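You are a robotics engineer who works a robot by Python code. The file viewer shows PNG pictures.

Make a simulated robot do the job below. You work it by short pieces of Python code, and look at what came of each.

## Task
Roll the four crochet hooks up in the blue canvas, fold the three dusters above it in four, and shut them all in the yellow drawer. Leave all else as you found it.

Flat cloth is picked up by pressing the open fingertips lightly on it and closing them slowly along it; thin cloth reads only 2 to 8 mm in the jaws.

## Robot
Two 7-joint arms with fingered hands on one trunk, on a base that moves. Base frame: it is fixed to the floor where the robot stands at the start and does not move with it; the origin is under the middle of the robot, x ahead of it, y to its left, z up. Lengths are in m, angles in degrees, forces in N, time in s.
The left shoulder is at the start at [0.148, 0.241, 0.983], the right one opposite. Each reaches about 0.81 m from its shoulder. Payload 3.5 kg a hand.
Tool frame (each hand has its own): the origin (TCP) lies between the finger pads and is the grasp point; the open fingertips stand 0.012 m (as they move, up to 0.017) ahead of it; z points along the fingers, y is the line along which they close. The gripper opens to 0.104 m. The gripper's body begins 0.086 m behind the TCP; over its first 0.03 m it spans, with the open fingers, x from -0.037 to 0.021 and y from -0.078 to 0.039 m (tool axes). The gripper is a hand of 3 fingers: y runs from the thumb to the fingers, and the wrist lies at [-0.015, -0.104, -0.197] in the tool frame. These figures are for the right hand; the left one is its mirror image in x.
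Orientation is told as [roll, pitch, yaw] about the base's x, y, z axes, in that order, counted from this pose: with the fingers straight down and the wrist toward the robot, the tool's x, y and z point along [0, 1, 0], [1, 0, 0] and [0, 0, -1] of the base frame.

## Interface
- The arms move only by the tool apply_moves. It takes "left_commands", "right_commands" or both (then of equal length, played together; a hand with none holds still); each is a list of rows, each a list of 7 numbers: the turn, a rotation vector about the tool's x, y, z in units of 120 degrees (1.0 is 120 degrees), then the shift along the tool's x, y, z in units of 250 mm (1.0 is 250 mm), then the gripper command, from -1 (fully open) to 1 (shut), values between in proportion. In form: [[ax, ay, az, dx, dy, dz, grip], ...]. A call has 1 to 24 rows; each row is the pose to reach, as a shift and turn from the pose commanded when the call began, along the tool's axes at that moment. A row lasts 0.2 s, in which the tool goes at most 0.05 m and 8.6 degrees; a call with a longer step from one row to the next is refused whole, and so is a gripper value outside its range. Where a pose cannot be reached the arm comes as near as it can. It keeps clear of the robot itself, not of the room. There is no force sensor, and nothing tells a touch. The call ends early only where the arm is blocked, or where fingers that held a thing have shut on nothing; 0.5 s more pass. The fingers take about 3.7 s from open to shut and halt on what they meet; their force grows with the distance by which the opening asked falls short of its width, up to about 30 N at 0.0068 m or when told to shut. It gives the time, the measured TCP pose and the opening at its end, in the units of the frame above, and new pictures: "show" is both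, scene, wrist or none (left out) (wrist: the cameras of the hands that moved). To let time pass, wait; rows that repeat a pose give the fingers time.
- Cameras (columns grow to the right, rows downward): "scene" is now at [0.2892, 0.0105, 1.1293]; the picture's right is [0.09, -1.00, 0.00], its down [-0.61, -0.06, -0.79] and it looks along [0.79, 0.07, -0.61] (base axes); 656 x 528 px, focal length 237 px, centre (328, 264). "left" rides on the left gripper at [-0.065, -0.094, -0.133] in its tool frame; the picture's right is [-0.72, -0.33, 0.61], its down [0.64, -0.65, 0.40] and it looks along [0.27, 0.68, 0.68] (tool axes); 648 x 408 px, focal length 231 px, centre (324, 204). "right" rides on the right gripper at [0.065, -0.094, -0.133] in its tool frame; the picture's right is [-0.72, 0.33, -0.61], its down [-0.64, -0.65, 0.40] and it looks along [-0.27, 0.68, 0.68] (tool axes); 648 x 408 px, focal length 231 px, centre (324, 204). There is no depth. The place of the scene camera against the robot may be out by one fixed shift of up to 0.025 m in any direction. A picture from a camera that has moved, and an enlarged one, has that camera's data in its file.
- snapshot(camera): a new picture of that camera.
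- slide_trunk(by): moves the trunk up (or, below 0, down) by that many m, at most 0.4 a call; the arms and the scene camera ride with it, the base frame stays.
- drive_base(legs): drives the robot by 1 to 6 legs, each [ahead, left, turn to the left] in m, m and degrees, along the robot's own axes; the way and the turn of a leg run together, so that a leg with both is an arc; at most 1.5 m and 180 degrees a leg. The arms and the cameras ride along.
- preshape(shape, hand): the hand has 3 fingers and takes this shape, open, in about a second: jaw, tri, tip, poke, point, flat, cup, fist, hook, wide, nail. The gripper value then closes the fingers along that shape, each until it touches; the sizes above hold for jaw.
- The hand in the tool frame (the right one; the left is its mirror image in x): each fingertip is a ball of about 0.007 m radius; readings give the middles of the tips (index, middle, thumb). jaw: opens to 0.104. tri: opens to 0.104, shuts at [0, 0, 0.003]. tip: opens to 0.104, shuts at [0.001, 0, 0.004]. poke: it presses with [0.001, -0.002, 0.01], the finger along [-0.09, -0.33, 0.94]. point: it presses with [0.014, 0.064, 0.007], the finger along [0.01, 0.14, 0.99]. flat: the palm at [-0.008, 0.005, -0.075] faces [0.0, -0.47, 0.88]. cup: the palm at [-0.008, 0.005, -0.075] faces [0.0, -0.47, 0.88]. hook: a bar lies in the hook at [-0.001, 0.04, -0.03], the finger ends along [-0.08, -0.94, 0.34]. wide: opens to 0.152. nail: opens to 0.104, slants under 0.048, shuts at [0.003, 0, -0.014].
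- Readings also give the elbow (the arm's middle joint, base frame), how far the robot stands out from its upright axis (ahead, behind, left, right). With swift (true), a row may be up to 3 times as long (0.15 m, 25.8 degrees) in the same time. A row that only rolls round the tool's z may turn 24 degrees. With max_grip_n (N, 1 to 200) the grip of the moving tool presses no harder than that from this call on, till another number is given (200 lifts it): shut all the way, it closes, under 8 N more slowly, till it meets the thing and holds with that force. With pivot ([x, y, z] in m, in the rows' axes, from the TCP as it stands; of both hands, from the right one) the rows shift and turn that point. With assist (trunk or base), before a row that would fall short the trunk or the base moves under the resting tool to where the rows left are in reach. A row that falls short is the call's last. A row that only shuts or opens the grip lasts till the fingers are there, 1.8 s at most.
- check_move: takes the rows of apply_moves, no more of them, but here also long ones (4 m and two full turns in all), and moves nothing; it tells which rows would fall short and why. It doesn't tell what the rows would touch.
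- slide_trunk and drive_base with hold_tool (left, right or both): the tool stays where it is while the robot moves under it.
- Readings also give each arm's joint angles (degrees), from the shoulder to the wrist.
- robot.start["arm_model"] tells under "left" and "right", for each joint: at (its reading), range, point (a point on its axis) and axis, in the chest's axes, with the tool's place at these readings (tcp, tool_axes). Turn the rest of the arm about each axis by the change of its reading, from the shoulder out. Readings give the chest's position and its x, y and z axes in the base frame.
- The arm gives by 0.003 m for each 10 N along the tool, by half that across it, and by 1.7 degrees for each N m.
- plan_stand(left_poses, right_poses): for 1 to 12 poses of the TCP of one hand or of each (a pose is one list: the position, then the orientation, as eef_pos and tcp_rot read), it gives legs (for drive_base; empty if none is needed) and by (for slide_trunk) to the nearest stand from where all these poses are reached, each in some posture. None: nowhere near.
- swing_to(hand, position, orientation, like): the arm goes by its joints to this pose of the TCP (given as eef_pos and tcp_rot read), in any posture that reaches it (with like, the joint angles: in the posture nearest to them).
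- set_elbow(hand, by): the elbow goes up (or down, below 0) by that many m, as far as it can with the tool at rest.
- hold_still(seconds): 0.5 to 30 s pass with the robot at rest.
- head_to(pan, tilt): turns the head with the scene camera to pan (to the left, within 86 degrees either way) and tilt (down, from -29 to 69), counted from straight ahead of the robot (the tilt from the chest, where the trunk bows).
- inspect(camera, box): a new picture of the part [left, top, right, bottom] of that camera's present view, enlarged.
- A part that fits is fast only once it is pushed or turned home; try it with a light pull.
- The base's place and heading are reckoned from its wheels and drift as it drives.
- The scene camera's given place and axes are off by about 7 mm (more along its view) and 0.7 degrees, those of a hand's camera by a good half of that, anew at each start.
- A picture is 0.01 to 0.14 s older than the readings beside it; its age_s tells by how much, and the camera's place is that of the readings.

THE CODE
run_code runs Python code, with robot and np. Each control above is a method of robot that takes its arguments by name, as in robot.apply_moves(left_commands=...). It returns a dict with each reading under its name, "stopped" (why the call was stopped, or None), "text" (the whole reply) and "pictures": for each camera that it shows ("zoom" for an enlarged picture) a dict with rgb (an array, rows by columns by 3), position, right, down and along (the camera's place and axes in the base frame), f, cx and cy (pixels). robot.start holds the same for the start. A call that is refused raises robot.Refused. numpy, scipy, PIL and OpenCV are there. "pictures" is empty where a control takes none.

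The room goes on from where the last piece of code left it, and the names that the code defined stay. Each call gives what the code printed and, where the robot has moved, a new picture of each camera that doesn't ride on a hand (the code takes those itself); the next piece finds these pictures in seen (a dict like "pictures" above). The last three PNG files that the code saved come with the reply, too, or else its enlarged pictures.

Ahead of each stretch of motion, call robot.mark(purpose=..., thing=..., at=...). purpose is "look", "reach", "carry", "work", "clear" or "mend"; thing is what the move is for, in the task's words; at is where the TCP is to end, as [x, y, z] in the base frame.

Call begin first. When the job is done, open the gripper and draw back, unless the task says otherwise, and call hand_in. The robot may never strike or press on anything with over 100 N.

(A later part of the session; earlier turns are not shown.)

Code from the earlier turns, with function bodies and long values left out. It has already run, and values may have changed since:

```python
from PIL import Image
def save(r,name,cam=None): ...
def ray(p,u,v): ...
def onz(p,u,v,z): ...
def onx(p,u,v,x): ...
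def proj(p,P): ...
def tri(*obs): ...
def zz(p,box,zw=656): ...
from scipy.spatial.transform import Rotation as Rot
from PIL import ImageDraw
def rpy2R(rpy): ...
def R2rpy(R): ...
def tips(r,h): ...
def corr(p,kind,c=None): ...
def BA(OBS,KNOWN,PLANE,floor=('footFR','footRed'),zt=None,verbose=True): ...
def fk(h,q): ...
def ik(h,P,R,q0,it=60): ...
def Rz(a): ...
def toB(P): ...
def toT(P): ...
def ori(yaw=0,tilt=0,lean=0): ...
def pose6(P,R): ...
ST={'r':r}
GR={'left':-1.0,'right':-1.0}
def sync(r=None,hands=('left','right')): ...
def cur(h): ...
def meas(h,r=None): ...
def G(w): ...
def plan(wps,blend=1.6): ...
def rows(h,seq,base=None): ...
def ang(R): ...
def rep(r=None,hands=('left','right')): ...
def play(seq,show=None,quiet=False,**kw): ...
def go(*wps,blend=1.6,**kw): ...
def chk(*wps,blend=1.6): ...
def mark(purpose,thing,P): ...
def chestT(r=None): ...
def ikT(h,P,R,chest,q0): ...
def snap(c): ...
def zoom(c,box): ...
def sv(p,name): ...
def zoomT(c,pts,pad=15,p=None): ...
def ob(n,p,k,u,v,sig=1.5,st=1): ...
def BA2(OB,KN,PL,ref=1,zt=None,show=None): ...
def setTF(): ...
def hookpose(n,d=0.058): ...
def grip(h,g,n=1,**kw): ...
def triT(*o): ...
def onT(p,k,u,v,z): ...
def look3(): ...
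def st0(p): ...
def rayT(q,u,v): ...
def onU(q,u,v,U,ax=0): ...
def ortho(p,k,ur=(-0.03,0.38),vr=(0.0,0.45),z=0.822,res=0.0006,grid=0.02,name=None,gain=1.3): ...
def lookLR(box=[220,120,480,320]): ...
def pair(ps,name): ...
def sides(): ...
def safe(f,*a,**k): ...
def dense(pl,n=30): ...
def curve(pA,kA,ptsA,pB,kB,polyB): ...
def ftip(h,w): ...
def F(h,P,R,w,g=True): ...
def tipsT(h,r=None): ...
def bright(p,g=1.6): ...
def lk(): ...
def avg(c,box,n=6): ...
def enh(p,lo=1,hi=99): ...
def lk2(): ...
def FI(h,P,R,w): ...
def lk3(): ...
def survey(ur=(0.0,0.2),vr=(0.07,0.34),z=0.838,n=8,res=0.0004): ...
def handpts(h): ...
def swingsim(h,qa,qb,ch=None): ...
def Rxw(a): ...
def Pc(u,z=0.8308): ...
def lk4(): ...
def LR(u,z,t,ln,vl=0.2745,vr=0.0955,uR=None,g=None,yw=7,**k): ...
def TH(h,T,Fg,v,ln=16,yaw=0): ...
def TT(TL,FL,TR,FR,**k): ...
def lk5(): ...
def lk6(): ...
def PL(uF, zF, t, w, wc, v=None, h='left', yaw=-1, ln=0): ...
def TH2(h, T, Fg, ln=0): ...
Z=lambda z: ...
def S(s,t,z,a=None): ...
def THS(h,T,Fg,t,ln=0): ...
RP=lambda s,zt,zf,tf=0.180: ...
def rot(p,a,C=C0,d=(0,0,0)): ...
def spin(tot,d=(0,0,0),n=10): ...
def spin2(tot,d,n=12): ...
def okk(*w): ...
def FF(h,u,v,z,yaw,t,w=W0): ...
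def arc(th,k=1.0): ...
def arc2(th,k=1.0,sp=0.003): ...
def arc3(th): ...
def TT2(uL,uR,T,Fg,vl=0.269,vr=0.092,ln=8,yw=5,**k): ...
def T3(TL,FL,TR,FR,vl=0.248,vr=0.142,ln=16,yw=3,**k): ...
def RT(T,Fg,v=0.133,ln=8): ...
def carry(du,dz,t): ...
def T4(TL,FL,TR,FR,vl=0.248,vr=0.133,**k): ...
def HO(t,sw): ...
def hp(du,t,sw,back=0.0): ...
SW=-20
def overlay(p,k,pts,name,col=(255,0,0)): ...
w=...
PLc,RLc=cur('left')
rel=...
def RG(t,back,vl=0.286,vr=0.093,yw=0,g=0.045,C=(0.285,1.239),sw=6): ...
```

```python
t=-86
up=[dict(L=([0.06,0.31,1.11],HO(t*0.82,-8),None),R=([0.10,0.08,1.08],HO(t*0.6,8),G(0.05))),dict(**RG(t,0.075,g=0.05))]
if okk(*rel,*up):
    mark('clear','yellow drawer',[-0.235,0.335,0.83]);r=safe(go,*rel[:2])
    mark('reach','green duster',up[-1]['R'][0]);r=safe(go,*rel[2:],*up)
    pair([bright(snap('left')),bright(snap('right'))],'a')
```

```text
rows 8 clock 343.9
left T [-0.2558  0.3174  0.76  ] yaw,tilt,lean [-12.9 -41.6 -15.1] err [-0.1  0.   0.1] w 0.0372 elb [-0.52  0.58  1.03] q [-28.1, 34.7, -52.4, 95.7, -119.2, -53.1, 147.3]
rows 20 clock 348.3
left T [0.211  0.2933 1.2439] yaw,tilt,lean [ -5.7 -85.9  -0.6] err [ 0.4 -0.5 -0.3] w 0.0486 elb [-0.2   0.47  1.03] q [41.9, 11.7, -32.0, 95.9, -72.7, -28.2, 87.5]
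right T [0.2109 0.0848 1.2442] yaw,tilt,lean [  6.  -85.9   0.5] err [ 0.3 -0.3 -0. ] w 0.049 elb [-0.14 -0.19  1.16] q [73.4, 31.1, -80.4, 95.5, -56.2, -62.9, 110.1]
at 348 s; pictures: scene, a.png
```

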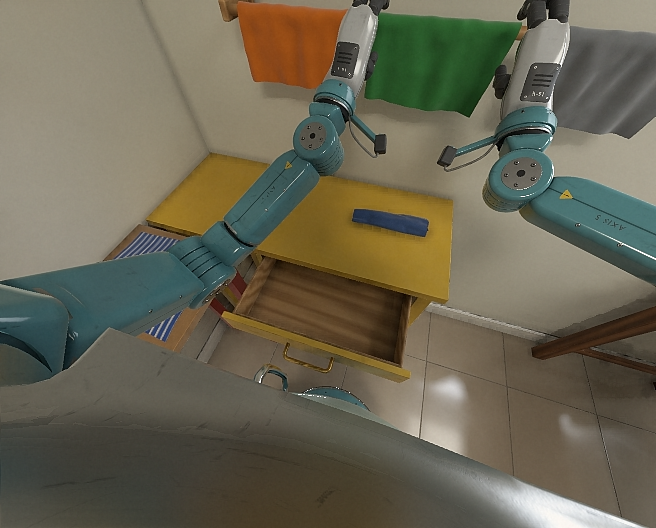

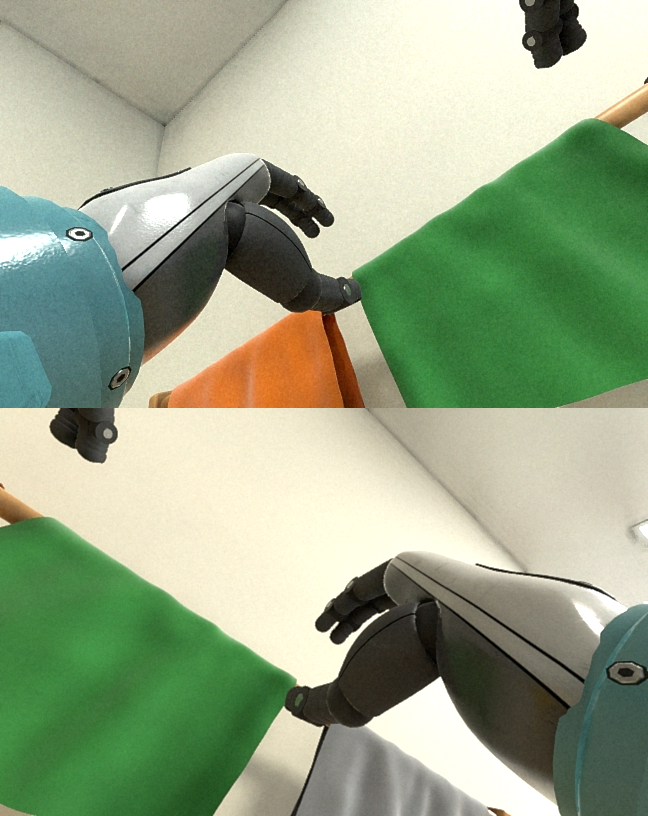

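```python
a=avg('left',[540,60,648,168],3);b=avg('right',[0,60,108,168],3)
def railov(p,k,vs,name,C=(0.285,1.239),r=0.009):
    I=Image.fromarray(bright(p)['rgb'] if k=='scene' else p['rgb']);D=ImageDraw.Draw(I)
    for v in vs:
        q=[proj(corr(p,k),toB(np.array([C[0]+r*np.cos(x),v,C[1]+r*np.sin(x)]))) for x in np.linspace(0,2*np.pi,25)]
        D.line([tuple(x) for x in q],fill=(255,0,0))
    I.save(name+'.png');return np.array(I)
ia=railov(a,'left',[0.071,0.05,0.03],'/tmp/x');ib=railov(b,'right',[0.308,0.33,0.35],'/tmp/y')
Image.fromarray(np.vstack([ia,ib])).save('a.png');print(ia.shape)
c=avg('left',[300,240,408,348],3);d=avg('right',[240,240,348,348],3)
Image.fromarray(np.vstack([railov(c,'left',[0.308,0.35],'/tmp/x'),railov(d,'right',[0.071,0.021],'/tmp/y')])).save('b.png')
e=avg('scene',[350,0,540,130],3);railov(e,'scene',[0.308,0.19,0.071,0.05],'c')
```

```text
(408, 648, 3)
at 348 s; pictures: y.png, b.png, c.png
```

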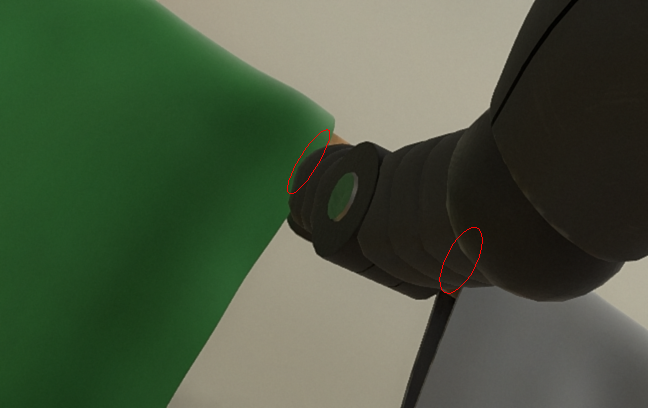

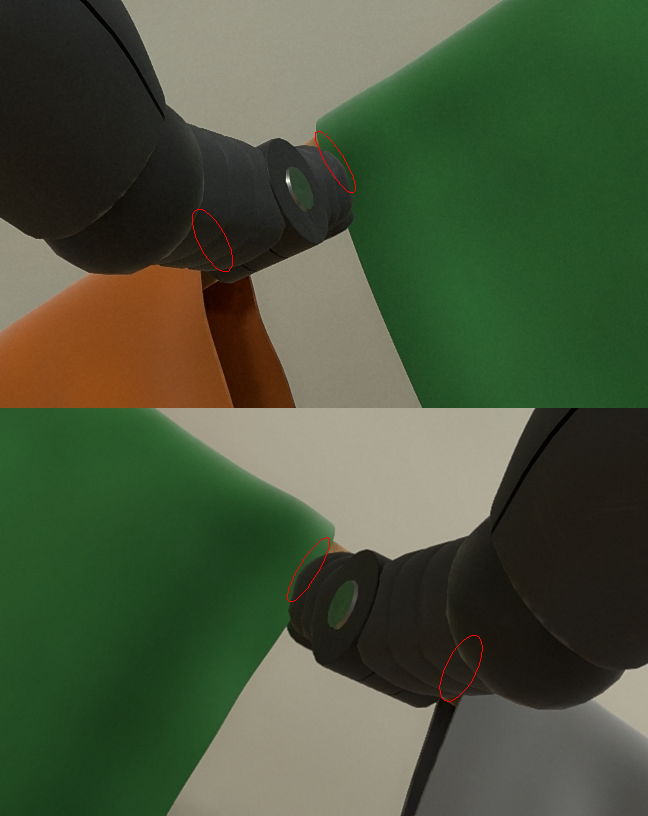

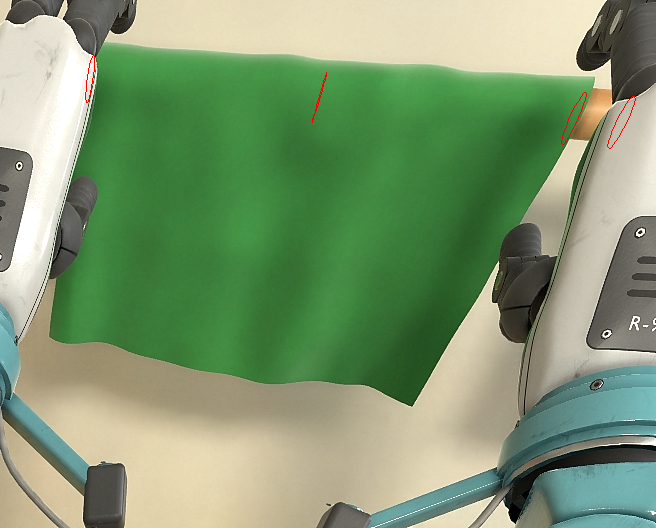

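```python
CR=(0.2845,1.2398)
def RGc(t,back,g,**k):
    d=RG(t,back,C=CR,**k)
    return {x:(d[x][0],d[x][1],g) for x in d}
t=-87
w1=[dict(**RGc(t,0.03,G(0.042)),v=0.025),dict(**RGc(t,0.0055,G(0.034)),v=0.01,gv=0.08),dict(**RGc(t,0.0055,G(0.015)),gv=0.1),dict(**RGc(t,0.0055,1.0),gv=0.3,n=1)]
if okk(*w1):
    mark('reach','green duster',w1[-1]['R'][0]);r=safe(go,*w1,max_grip_n=6)
    print(tipsT('left'),tipsT('right'))
    pair([bright(avg('left',[200,130,400,300],2)),bright(avg('right',[250,130,450,300],2))],'a')
    pair([avg('left',[400,0,648,200],2),avg('right',[0,0,248,200],2)],'b')
```

```text
rows 11 clock 351.8
left T [0.2784 0.2865 1.2401] yaw,tilt,lean [ -6.1 -86.8  -0.3] err [-0.6 -0.1  0. ] w 0.0201 elb [-0.15  0.47  1.08] q [55.4, 11.2, -41.0, 73.0, -88.8, -31.5, 114.7]
right T [0.278  0.0922 1.2399] yaw,tilt,lean [  6.  -86.9   0.2] err [-1.  -0.2 -0.2] w 0.0209 elb [-0.12 -0.14  1.17] q [76.3, 21.6, -80.8, 72.4, -62.9, -55.7, 123.1]
[[0.2819 0.2803 1.2533]
 [0.2835 0.2972 1.2558]
 [0.2795 0.2866 1.225 ]] [[0.2816 0.0987 1.2555]
 [0.283  0.0817 1.2568]
 [0.2798 0.0927 1.2254]]
at 352 s; pictures: scene, a.png, b.png
```

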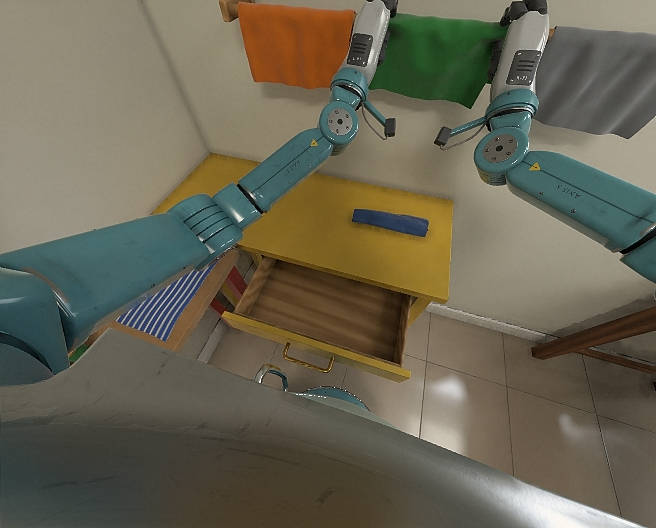

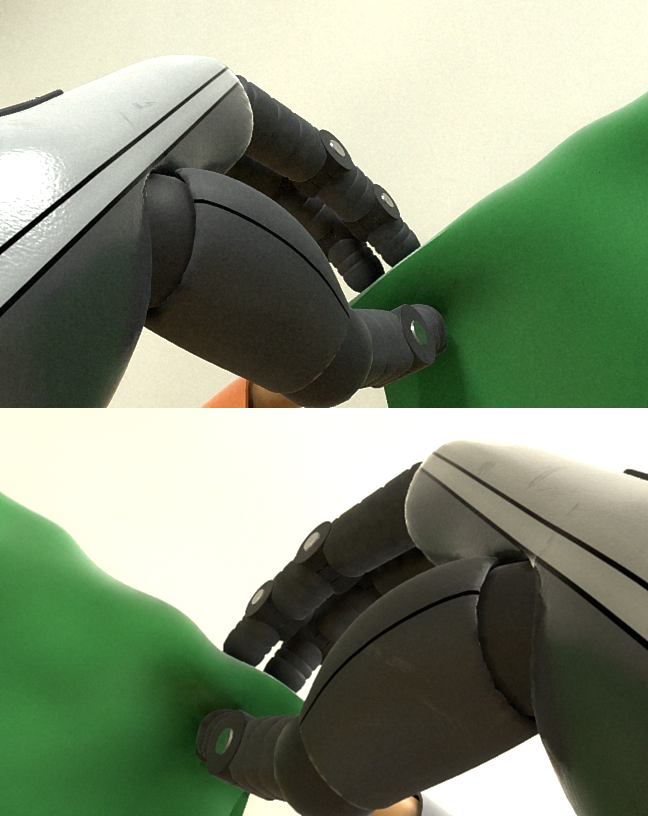

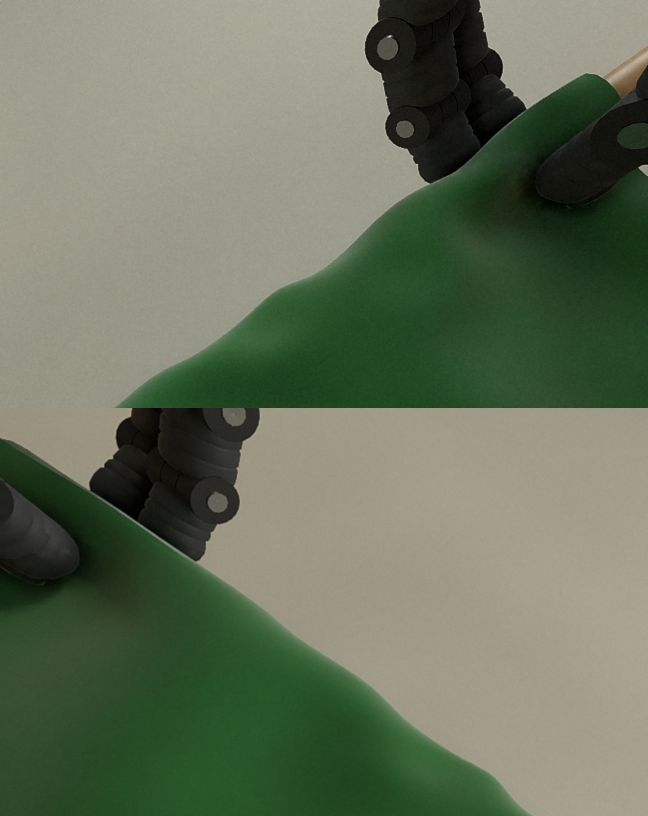

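```python
r=safe(go,dict(**RGc(t,0.014,1.0),v=0.003),dict(**RGc(t,0.024,1.0),v=0.002),dict(**RGc(t,0.028,1.0),v=0.002),max_grip_n=6)
print(tipsT('left'),tipsT('right'))
pair([bright(avg('left',[200,130,400,300],2)),bright(avg('right',[250,130,450,300],2))],'a')
pair([avg('left',[400,0,648,200],2),avg('right',[0,0,248,200],2)],'b')
```

```text
clock: 354.1
left_eef_pos: [0.8827, 0.0478, 1.2403]
left_tcp_rot: [-4.3, -86.8, -6.7]
left_width: 0.0084
left_shape: jaw
left_fingertips: [[-0.0061, 0.0072, 0.0034], [0.0105, 0.0112, 0.0032], [-0.0011, -0.0085, 0.0008]]
left_joint angles: [51.9, 12.5, -39.3, 79.9, -84.5, -31.0, 107.9]
left_elbow: [0.476, 0.269, 1.072]
right_eef_pos: [0.8653, -0.1507, 1.2413]
right_tcp_rot: [3.3, -86.9, -2.2]
right_width: 0.0
right_shape: jaw
right_fingertips: [[0.0065, 0.0074, 0.0044], [-0.0114, 0.0068, 0.0038], [0.0005, -0.0053, 0.0031]]
right_joint angles: [74.9, 24.6, -80.0, 79.6, -61.3, -57.4, 118.8]
right_elbow: [0.459, -0.36, 1.166]
left joints allow a turn about the tool's z of: [310.0, -170.0]
right joints allow a turn about the tool's z of: [160.0, -310.0]
trunk travel left (down, up): [-0.355, 0.399]
robot x, y, heading: [0.1709, 0.0065, -4.8]
stands out: [0.72, 0.24, 0.36, 0.41]
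chest position: [0.1993, 0.0042, 1.2613]
chest axes: [[0.9925, -0.0859, -0.0873], [0.0862, 0.9963, 0.0], [0.087, -0.0075, 0.9962]]
head pan, tilt: [18.0, 57.9]
stopped in row 11 (right hand): the held thing left the tool; the commanded pose is now the measured one
left T [0.2598 0.2887 1.2403] yaw,tilt,lean [ -6.1 -86.8  -0.2] err [ 3.1 -0.3 -1. ] w 0.0084 elb [-0.16  0.47  1.07] q [51.9, 12.5, -39.3, 79.9, -84.5, -31.0, 107.9]
right T [0.2594 0.0894 1.2413] yaw,tilt,lean [  6.  -86.9   0.2] err [ 2.7 -0.7  0. ] w 0.0 elb [-0.13 -0.15  1.17] q [74.9, 24.6, -80.0, 79.6, -61.3, -57.4, 118.8]
STOPPED stopped in row 11 (right hand): the held thing left the tool; the commanded pose is now the measured one
[[0.2629 0.2822 1.2473]
 [0.2647 0.2987 1.2513]
 [0.26   0.2875 1.2318]] [[0.2635 0.0963 1.2485]
 [0.2647 0.0785 1.2478]
 [0.2621 0.0902 1.2358]]
at 355 s; pictures: scene, a.png, b.png
```

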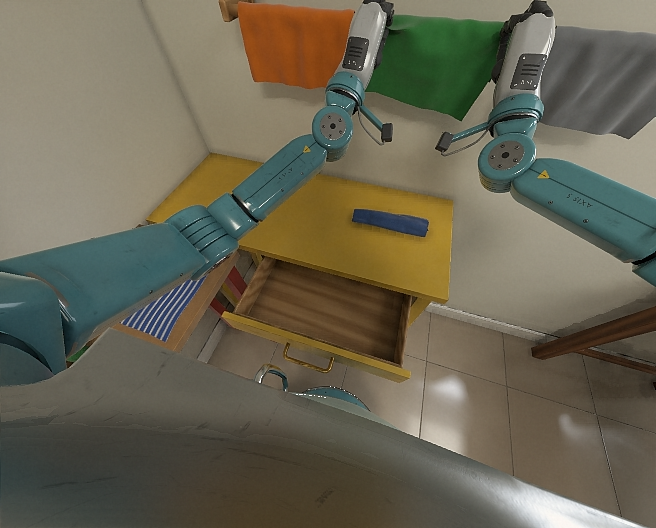

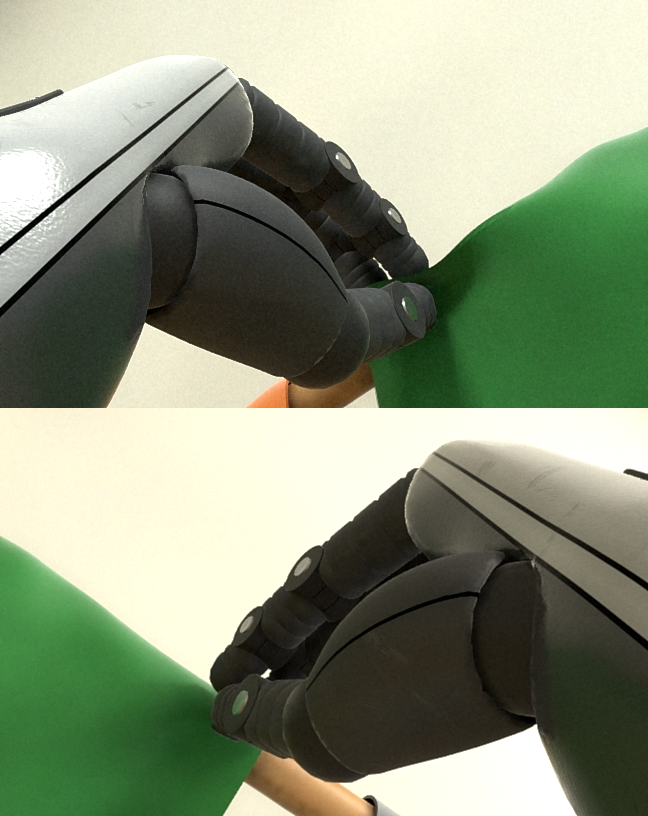

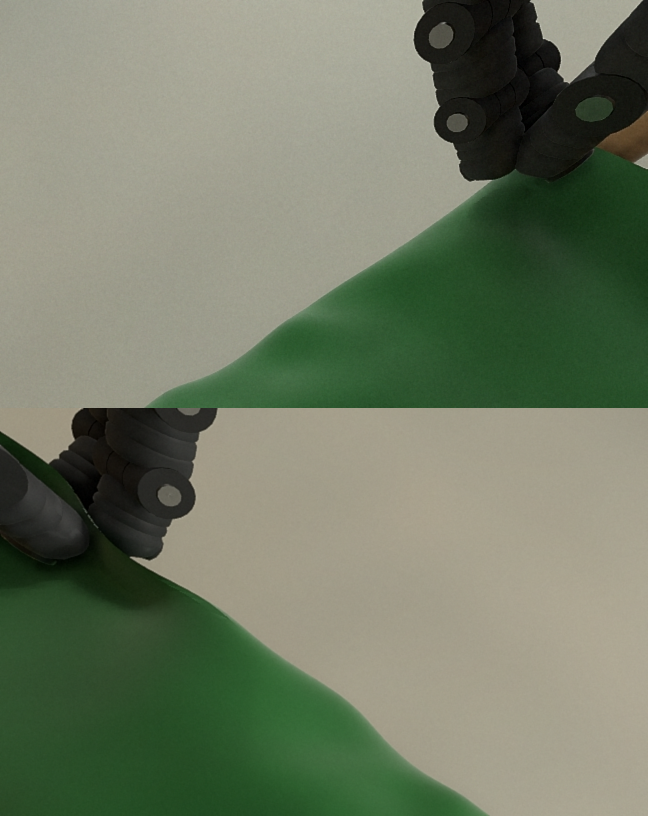

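```python
def RGr(t,back,g,vr=0.096,**k):return dict(R=RGc(t,back,g,vr=vr)['R'],**k)
w1=[RGr(-90,0.026,G(0.04),gv=0.15),RGr(-92,0.012,G(0.042),v=0.01),RGr(-92,-0.004,G(0.038),v=0.008,gv=0.08),RGr(-92,-0.004,G(0.015),gv=0.1),RGr(-92,-0.004,1.0,gv=0.3,n=1)]
if okk(*w1):
    mark('mend','green duster',w1[-1]['R'][0]);r=safe(go,*w1,max_grip_n=5)
    print(tipsT('right'))
    r=safe(go,RGr(-92,0.012,1.0,v=0.003),max_grip_n=5);print(tipsT('right'))
    pair([bright(avg('right',[250,130,450,300],2)),avg('left',[400,0,648,200],2)],'a')
```

```text
rows 16 clock 359.5
right T [0.2883 0.0965 1.2399] yaw,tilt,lean [  6.  -91.8  -0.3] err [-0.2  0.1 -0. ] w 0.0198 elb [-0.12 -0.12  1.17] q [75.8, 17.3, -81.4, 63.2, -71.9, -57.4, 131.5]
[[0.2904 0.1022 1.2569]
 [0.293  0.0857 1.2566]
 [0.2924 0.0966 1.2242]]
rows 7 clock 361.4
right T [0.2728 0.0947 1.2393] yaw,tilt,lean [  6.  -91.8  -0.3] err [ 0.2 -0.1 -0.1] w 0.0175 elb [-0.12 -0.13  1.16] q [74.5, 20.1, -80.6, 69.6, -70.7, -58.6, 127.7]
[[0.2747 0.1009 1.2526]
 [0.277  0.084  1.253 ]
 [0.2736 0.0954 1.2285]]
at 362 s; pictures: scene, a.png
```

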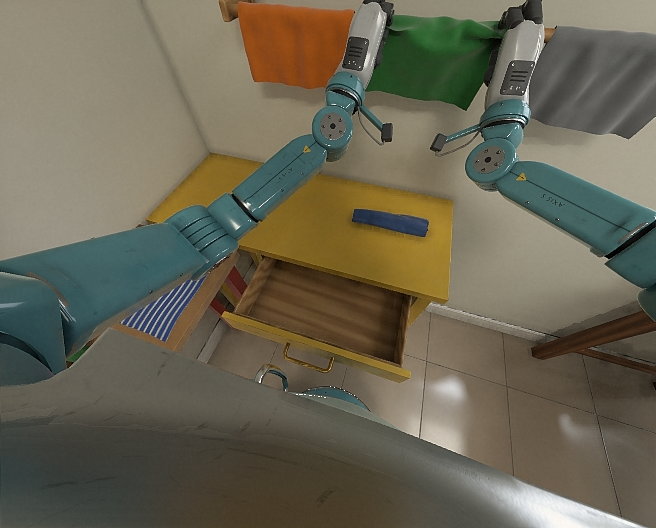

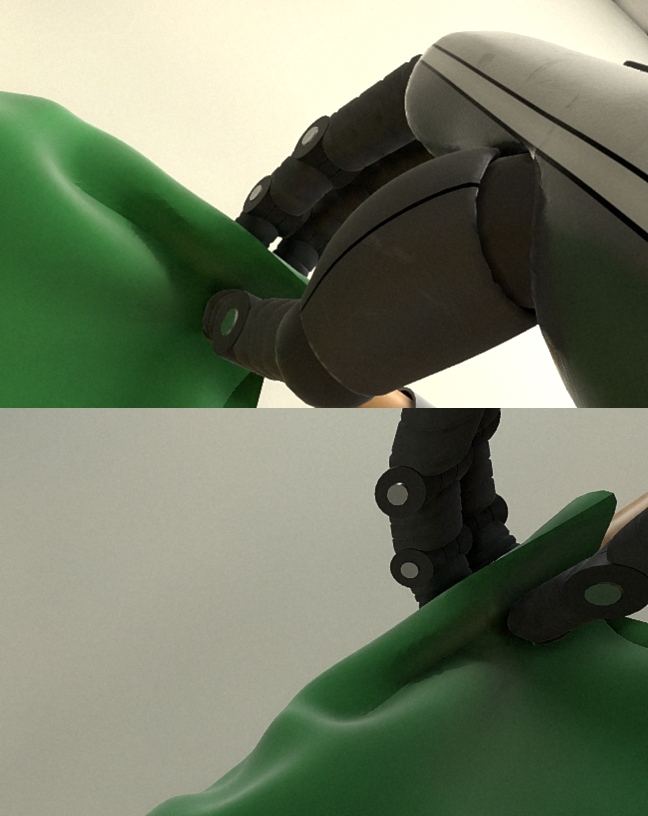

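```python
r=safe(go,RGr(-91,0.022,1.0,v=0.002),RGr(-90,0.028,1.0,v=0.003),max_grip_n=8);print(tipsT('right'),GR)
pair([bright(avg('right',[250,130,450,300],2)),avg('left',[400,0,648,200],2)],'a');sv(bright(avg('scene',[340,0,540,140],2)),'b')
```

```text
rows 9 clock 363.6
right T [0.2571 0.0925 1.2398] yaw,tilt,lean [  6.  -90.3  -0. ] err [ 0.4 -0.5  0. ] w 0.0095 elb [-0.13 -0.15  1.16] q [73.3, 23.2, -79.4, 77.0, -67.4, -58.8, 122.3]
[[0.2595 0.099  1.2493]
 [0.261  0.0821 1.2489]
 [0.2579 0.0923 1.2355]] {'left': 0.9999999999999997, 'right': 0.9999999999999998}
at 365 s; pictures: scene, a.png, b.png
```

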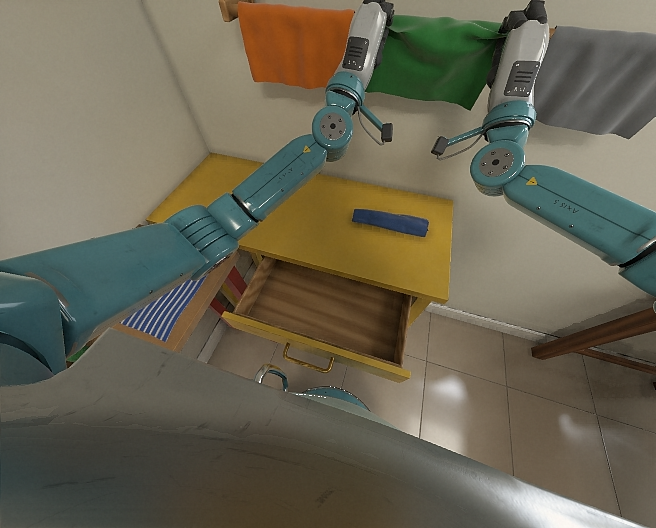

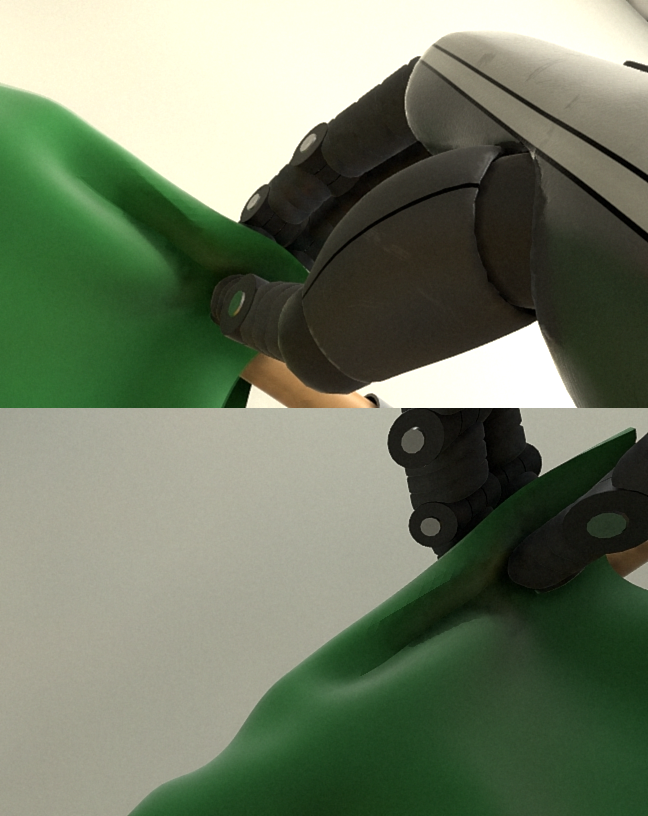

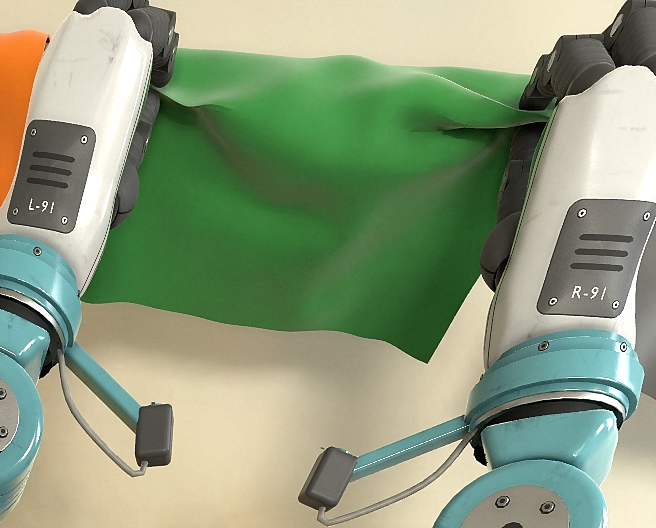

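```python
def HH(u,z,t,vl,vr,dR=0.0,sw=6,**k):
    # dR: right pinch sits this much deeper in the cloth
    o={}
    for key,v,s,d in(('L',vl,-1,0),('R',vr,1,dR)):
        R=ori(0,t)@Rot.from_euler('y',s*sw,degrees=True).as_matrix();o[key]=(np.array([u,v,z])+R[:,2]*d,R,None)
    return dict(**o,**k)
VLd,VRd=0.293,0.089
w2=[HH(0.235,1.255,-82,0.291,0.091,0.006,v=0.012),HH(0.17,1.275,-68,VLd,VRd,0.008,v=0.018),HH(0.125,1.245,-55,VLd,VRd,0.01,v=0.02),HH(0.125,1.10,-30,VLd,VRd,0.01,v=0.03)]
if okk(*w2):
    mark('carry','green duster',w2[-1]['R'][0]);r=safe(go,*w2,max_grip_n=8)
    pair([bright(snap('left')),bright(snap('right'))],'a');sv(bright(avg('scene',[300,40,540,260],2)),'b')
```

```text
rows 16 clock 368.3
left T [0.1249 0.2934 1.0994] yaw,tilt,lean [ -2.8 -30.   -5.1] err [-0.1  0.4 -0.6] w 0.0049 elb [-0.19  0.53  1.06] q [47.2, 22.5, -41.0, 117.3, 2.4, -80.9, 49.1]
right T [0.1297 0.0902 1.0915] yaw,tilt,lean [  2.9 -30.    5.4] err [-0.2  0.2  0.1] w 0.0091 elb [-0.15 -0.21  1.17] q [74.2, 35.7, -75.7, 115.1, 11.6, -76.1, 80.0]
at 370 s; pictures: scene, a.png, b.png
```

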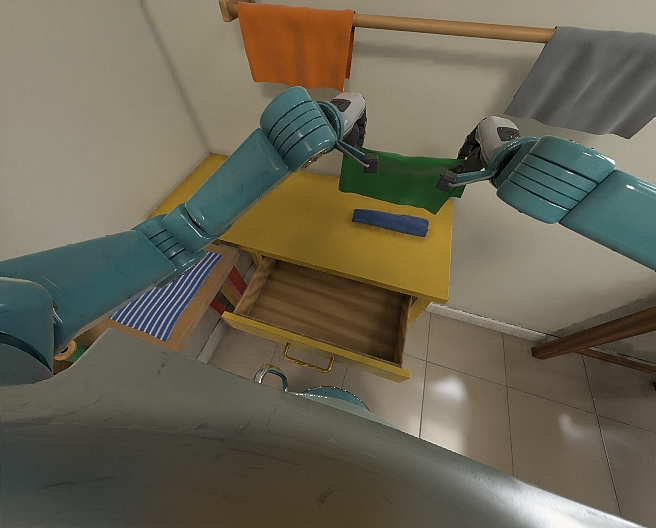

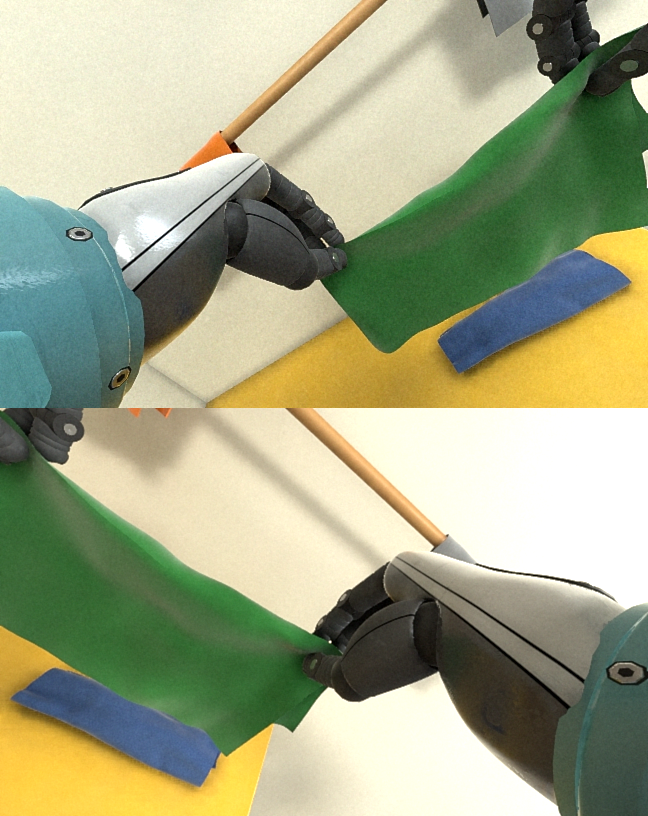

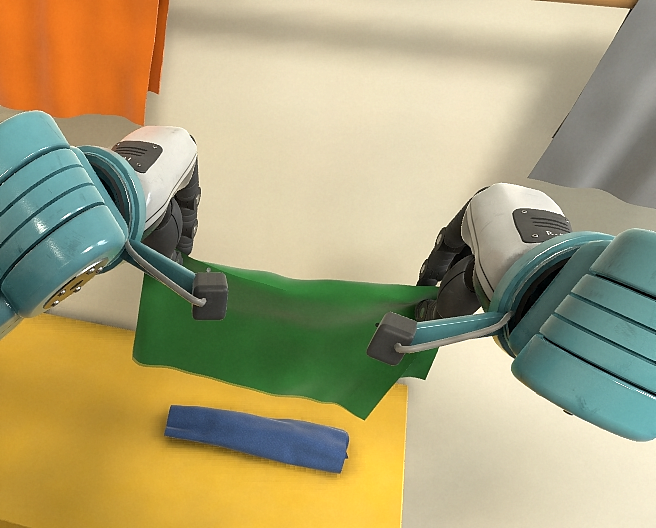

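```python
ps=avg('scene',[330,130,480,251],3);pr=avg('right',[180,230,380,356],3);pl=avg('left',[300,240,500,366],3)
sv(bright(ps),'a');sv(bright(pr),'b');sv(bright(pl),'c')
```

```text
at 370 s; pictures: a.png, b.png, c.png
```

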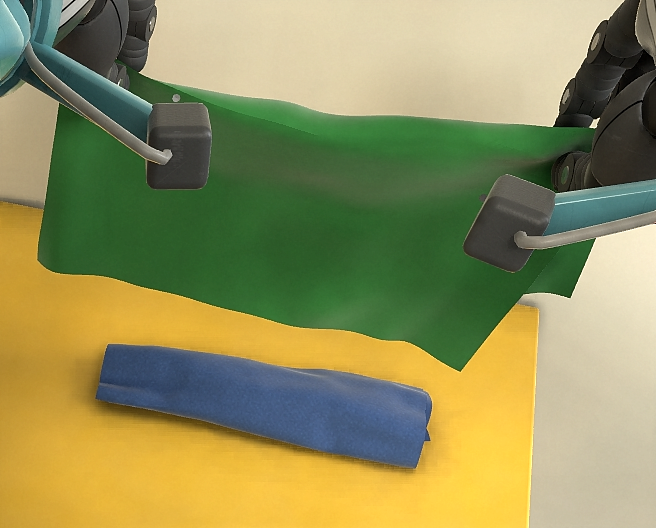

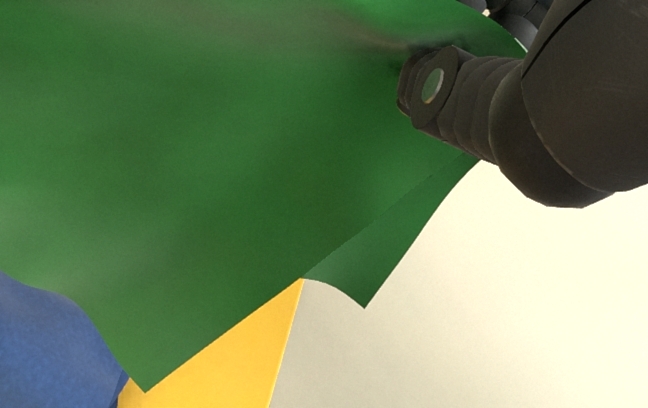

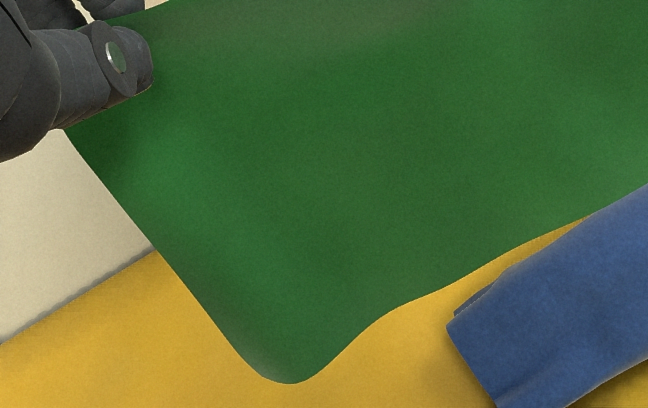

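```python
print('front R',triT((ps,'scene',460,372),(pr,'right',146,392)));print('back R',triT((ps,'scene',571,297),(pr,'right',365,308)))
print('front L',triT((ps,'scene',42,266),(pl,'left',275,381)))
```

```text
front R (array([0.127 , 0.0917, 0.9635]), [0.0004, 0.0004])
back R (array([0.1374, 0.0582, 1.0147]), [0.0007, 0.0007])
front L (array([0.1212, 0.3221, 0.9815]), [0.0002, 0.0002])
at 370 s; pictures: none, as the robot has not moved
```

```python
def H2(uL,zL,uR,zR,t,vl=VLd,vr=VRd,sw=6,**k):
    o={}
    for key,u,z,v,s in(('L',uL,zL,vl,-1),('R',uR,zR,vr,1)):
        o[key]=(np.array([u,v,z]),ori(0,t)@Rot.from_euler('y',s*sw,degrees=True).as_matrix(),None)
    return dict(**o,**k)
w3=[H2(0.160,0.975,0.160,0.985,-22,v=0.03),H2(0.160,0.945,0.160,0.955,-22,v=0.015),H2(0.135,0.928,0.133,0.936,-26,v=0.012),
    H2(0.07,0.872,0.064,0.876,-36,v=0.015),H2(0.034,0.843,0.025,0.844,-42,v=0.012),H2(0.022,0.8365,0.012,0.8365,-44,v=0.008)]
if okk(*w3):
    mark('carry','green duster',w3[-1]['R'][0]);r=safe(go,*w3,max_grip_n=8)
    ps=avg('scene',[310,195,470,324],3);sv(bright(ps),'a');ortho(bright(ps),'scene',ur=(-0.04,0.26),vr=(0.0,0.38),z=0.824,res=0.0006,name='b',gain=1)
```

```text
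rows 23 clock 374.7
left T [0.0216 0.2924 0.8364] yaw,tilt,lean [ -4.2 -44.1  -4.2] err [-0.4 -0.6 -0.1] w 0.0027 elb [-0.39  0.51  0.97] q [2.8, 20.4, -43.9, 98.1, -72.3, -39.1, 95.6]
right T [0.0117 0.089  0.836 ] yaw,tilt,lean [  4.2 -44.1   4.5] err [-0.3 -0.  -0.5] w 0.0091 elb [-0.26 -0.19  1.03] q [35.4, 32.3, -91.5, 98.7, -55.3, -72.0, 113.8]
at 375 s; pictures: scene, a.png, b.png
```

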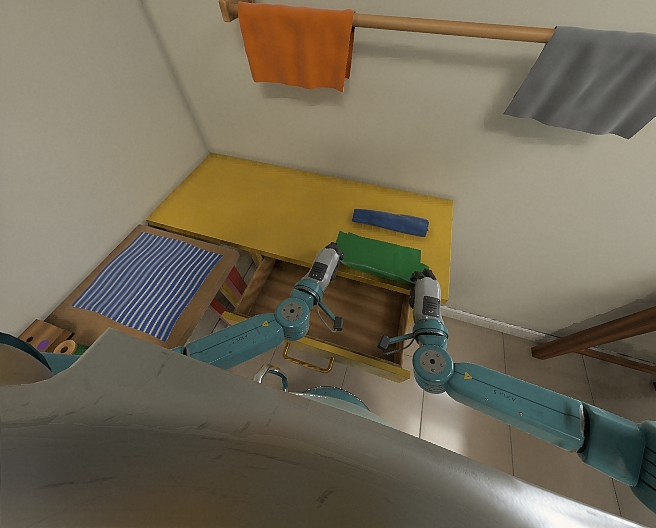

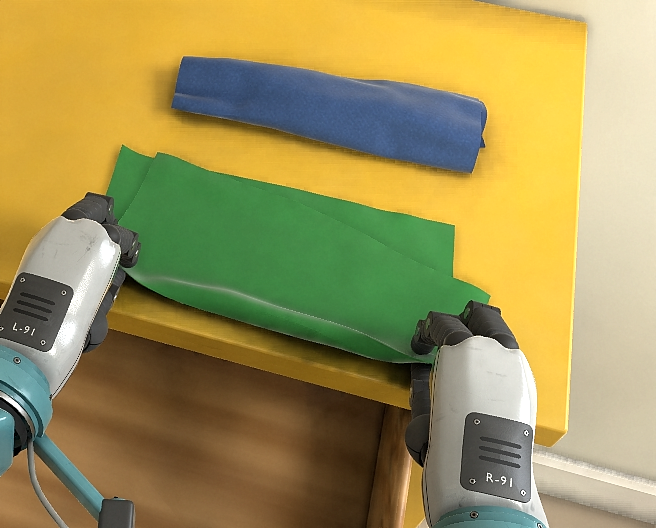

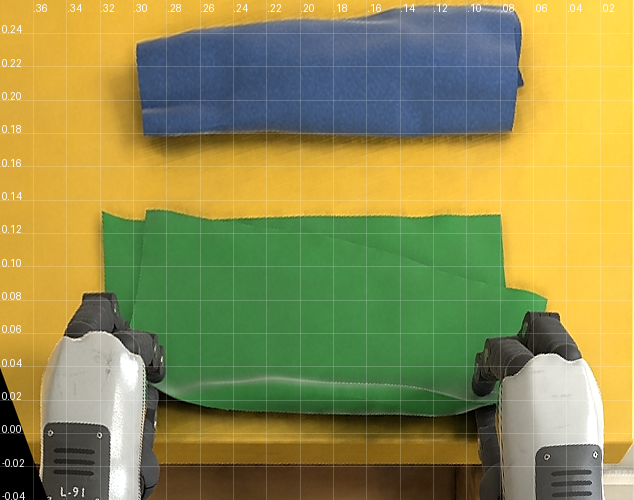

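```python
PRc,RRc=cur('right')
def relR(P,R):
    return [dict(R=(P+np.array([-0.004,0,0.003]),R,G(0.016)),gv=0.15,v=0.006),dict(R=(P+np.array([-0.03,0,0.004]),R,G(0.034)),gv=0.11,v=0.01),dict(R=(P+np.array([-0.045,0,0.035]),R,G(0.045)),v=0.02)]
Tq=lambda T,Fg:TH2('right',T,Fg)
Fpin=(0.121,0.118)
w4=[dict(R=Tq((0.03,0.06,0.868),(0.095,0.10,0.878)),v=0.03),dict(R=Tq((0.071,0.0665,0.85),(*Fpin,0.85)),v=0.02),dict(R=Tq((0.071,0.0665,0.8272),(*Fpin,0.8272)),v=0.008)]
w5=[dict(R=Tq((0.096,0.072,0.8272),(*Fpin,0.8272)),v=0.004,w=4,gv=0.06),dict(R=Tq((0.118,0.080,0.8272),(Fpin[0],Fpin[1],0.8272)),v=0.004,w=5,gv=0.06)]
if okk(*relR(PRc,RRc),*w4,*w5):
    mark('clear','green duster',PRc+np.array([-0.045,0,0.035]));r=safe(go,*relR(PRc,RRc))
    ps=avg('scene',[310,195,470,324],3);ortho(bright(ps),'scene',ur=(-0.04,0.26),vr=(0.0,0.38),z=0.824,res=0.0006,name='b',gain=1)
    sv(bright(snap('right')),'a')
```

```text
rows 9 clock 376.9
right T [-0.0329  0.0891  0.8715] yaw,tilt,lean [  4.2 -44.1   4.5] err [ 0.1  0.1 -0. ] w 0.0441 elb [-0.28 -0.21  1.03] q [32.9, 36.3, -92.6, 112.2, -56.2, -78.8, 106.7]
at 377 s; pictures: scene, b.png, a.png
```

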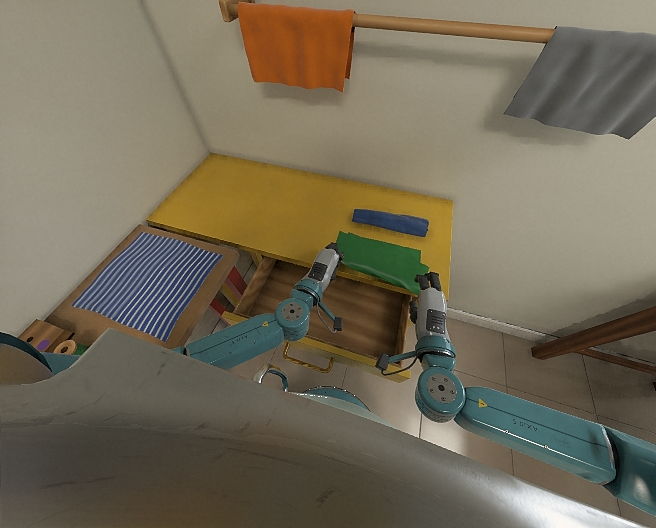

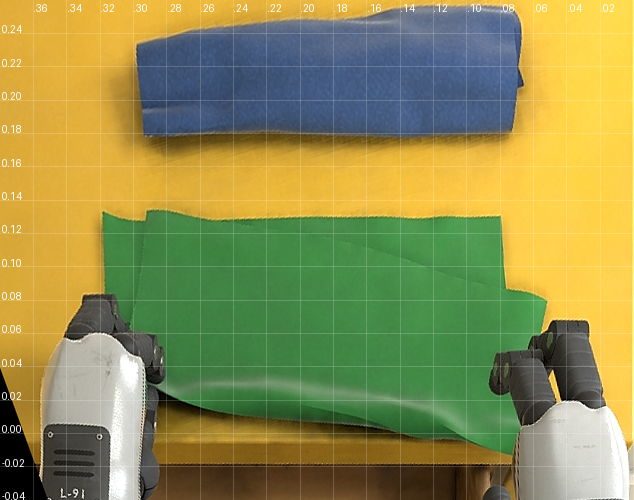

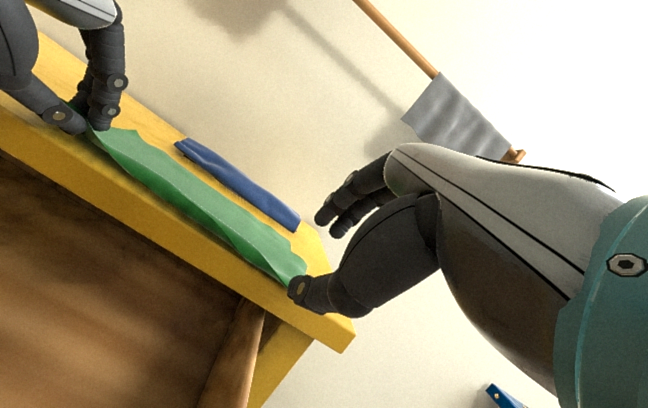

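```python
mark('work','green duster',w5[-1]['R'][0]);r=safe(go,*w4);r=safe(go,*w5,max_grip_n=8);print(tipsT('right'))
ps=avg('scene',[310,195,470,324],3);ortho(bright(ps),'scene',ur=(-0.04,0.26),vr=(0.0,0.38),z=0.824,res=0.0006,name='b',gain=1)
pr=snap('right');sv(bright(pr),'a');ortho(bright(pr),'right',ur=(-0.04,0.26),vr=(0.0,0.38),z=0.824,res=0.0006,name='c',gain=1)
```

```text
rows 13 clock 379.7
right T [0.0969 0.0925 0.8326] yaw,tilt,lean [45.8 -0.9  0.2] err [0.8 0.1 1.9] w 0.0574 elb [-0.12 -0.15  1.2 ] q [87.4, 23.5, -126.0, 76.0, 71.7, -13.7, 26.8]
rows 13 clock 382.8
right T [0.1192 0.0992 0.8313] yaw,tilt,lean [85.4 -1.8  0.2] err [-0.3  0.   0.6] w 0.0217 elb [-0.12 -0.08  1.13] q [70.3, 10.4, -87.5, 30.4, 121.2, -57.0, -84.0]
[[0.1141 0.1109 0.8298]
 [0.1308 0.1153 0.8294]
 [0.1171 0.0881 0.8304]]
at 383 s; pictures: scene, b.png, a.png, c.png
```

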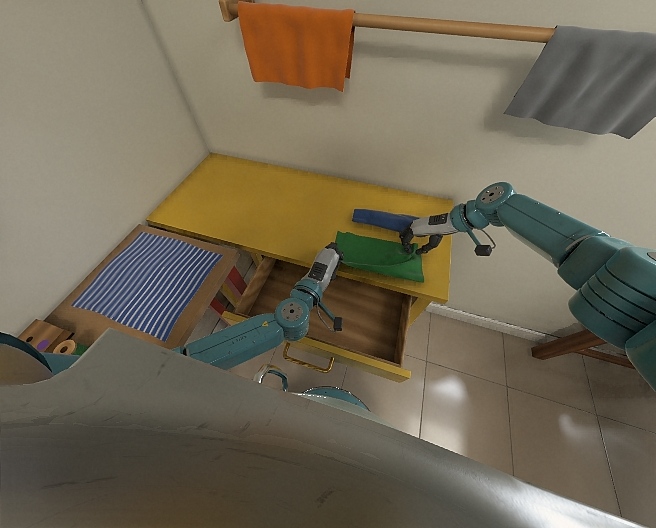

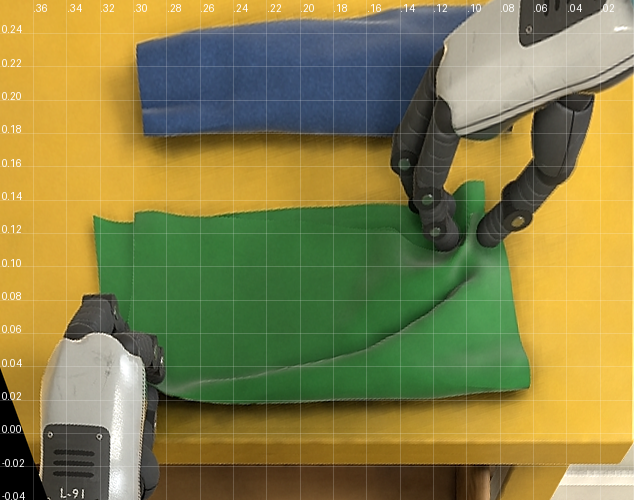

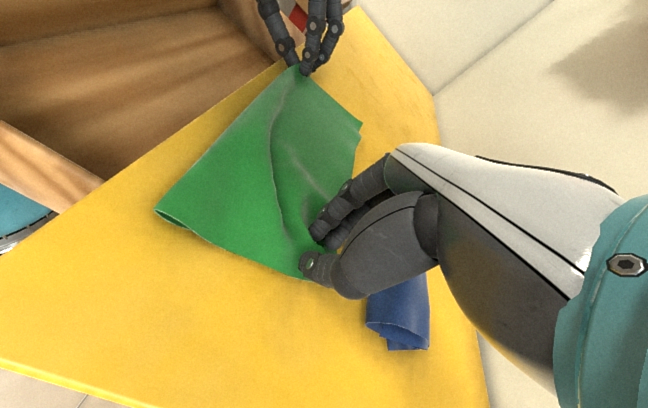

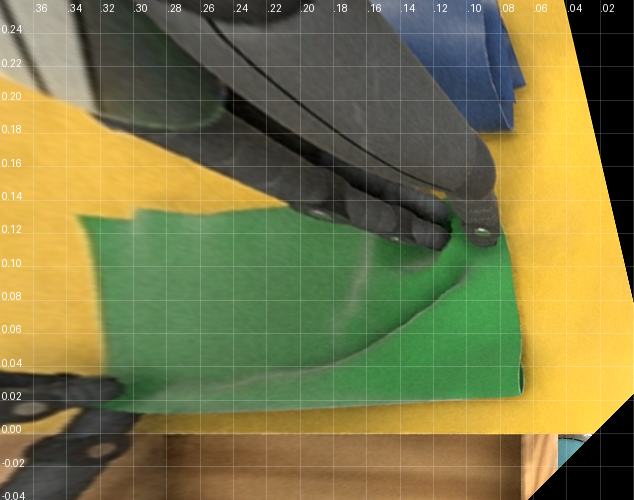

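```python
a=avg('right',[345,275,455,365],6);sv(enh(a),'a')
def enh2(p,ch,lo=1,hi=99):
    g=p['rgb'].astype(float)
    m={'g':(g[...,1]>g[...,0]*1.15)&(g[...,1]>g[...,2]*1.1),'o':(g[...,0]>g[...,1]*1.6)&(g[...,0]>60),'n':(np.abs(g[...,0]-g[...,2])<0.22*g.max(-1))}[ch]
    x=g.mean(-1);a_,b_=np.percentile(x[m],[lo,hi]);o=np.clip((x-a_)/(b_-a_),0,1)*255
    tint={'g':(0.75,1,0.75),'o':(1,0.8,0.65),'n':(1,1,1)}[ch]
    q=dict(p);q['rgb']=np.where(m[...,None],o[...,None]*np.array(tint),np.clip(g*1.3,0,255)).astype('u1');return q
b=avg('right',[130,50,430,300],6);sv(enh2(b,'g'),'b');c=avg('left',[300,0,648,280],6);sv(enh2(c,'g'),'c')
```

```text
at 383 s; pictures: a.png, b.png, c.png
```

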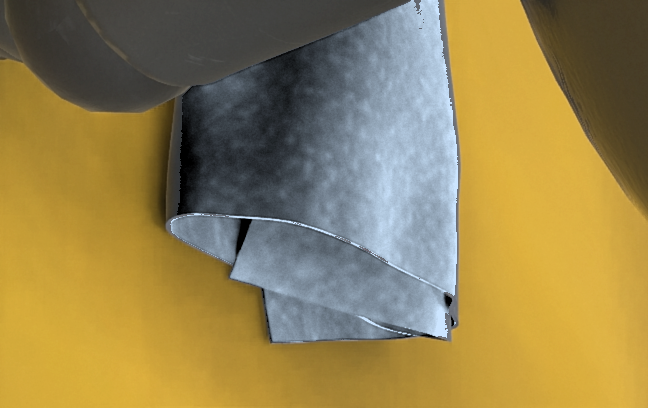

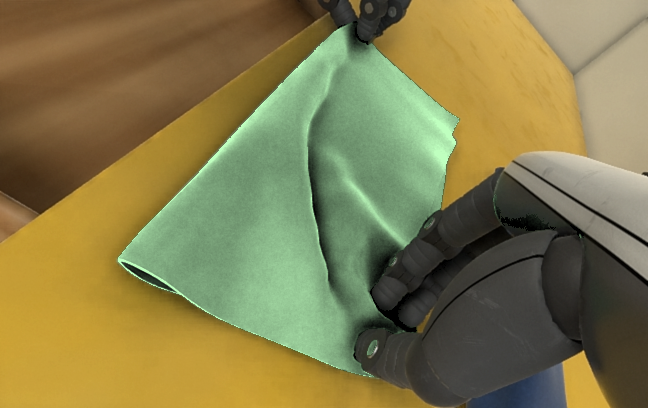

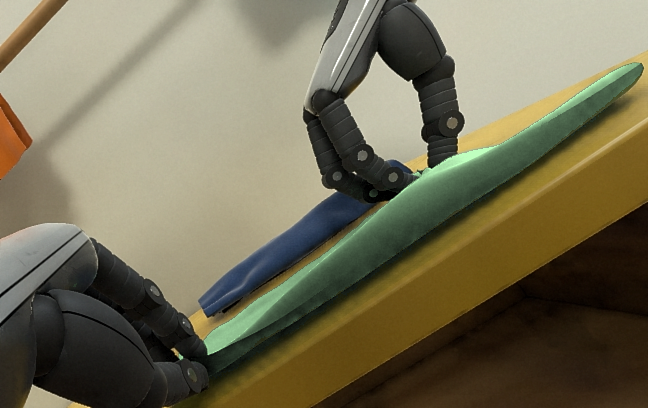

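```python
w6=[dict(R=Tq((0.098,0.070,0.8274),(*Fpin,0.8272)),v=0.005,w=6,gv=0.07),dict(R=Tq((0.073,0.058,0.8274),(*Fpin,0.8272)),v=0.005,w=5,gv=0.07)]
if okk(*w6):
    mark('mend','green duster',w6[-1]['R'][0]);r=safe(go,*w6,max_grip_n=30);print(tipsT('right'))
    ps=avg('scene',[310,195,470,324],3);ortho(enh2(ps,'g'),'scene',ur=(-0.04,0.26),vr=(0.0,0.38),z=0.824,res=0.0006,name='b',gain=1)
    pr=avg('right',[60,30,460,330],4);sv(enh2(pr,'g'),'a');ortho(enh2(pr,'g'),'right',ur=(-0.04,0.26),vr=(0.0,0.38),z=0.824,res=0.0006,name='c',gain=1)
```

```text
rows 13 clock 386.2
right T [0.0981 0.089  0.8323] yaw,tilt,lean [51.3 -0.5 -0.2] err [1.  0.9 1.5] w 0.0638 elb [-0.12 -0.16  1.2 ] q [85.6, 24.2, -123.0, 73.0, 93.1, -14.8, -1.5]
[[0.1165 0.1229 0.8287]
 [0.1315 0.1128 0.8295]
 [0.0715 0.0558 0.8292]]
at 386 s; pictures: scene, b.png, a.png, c.png
```

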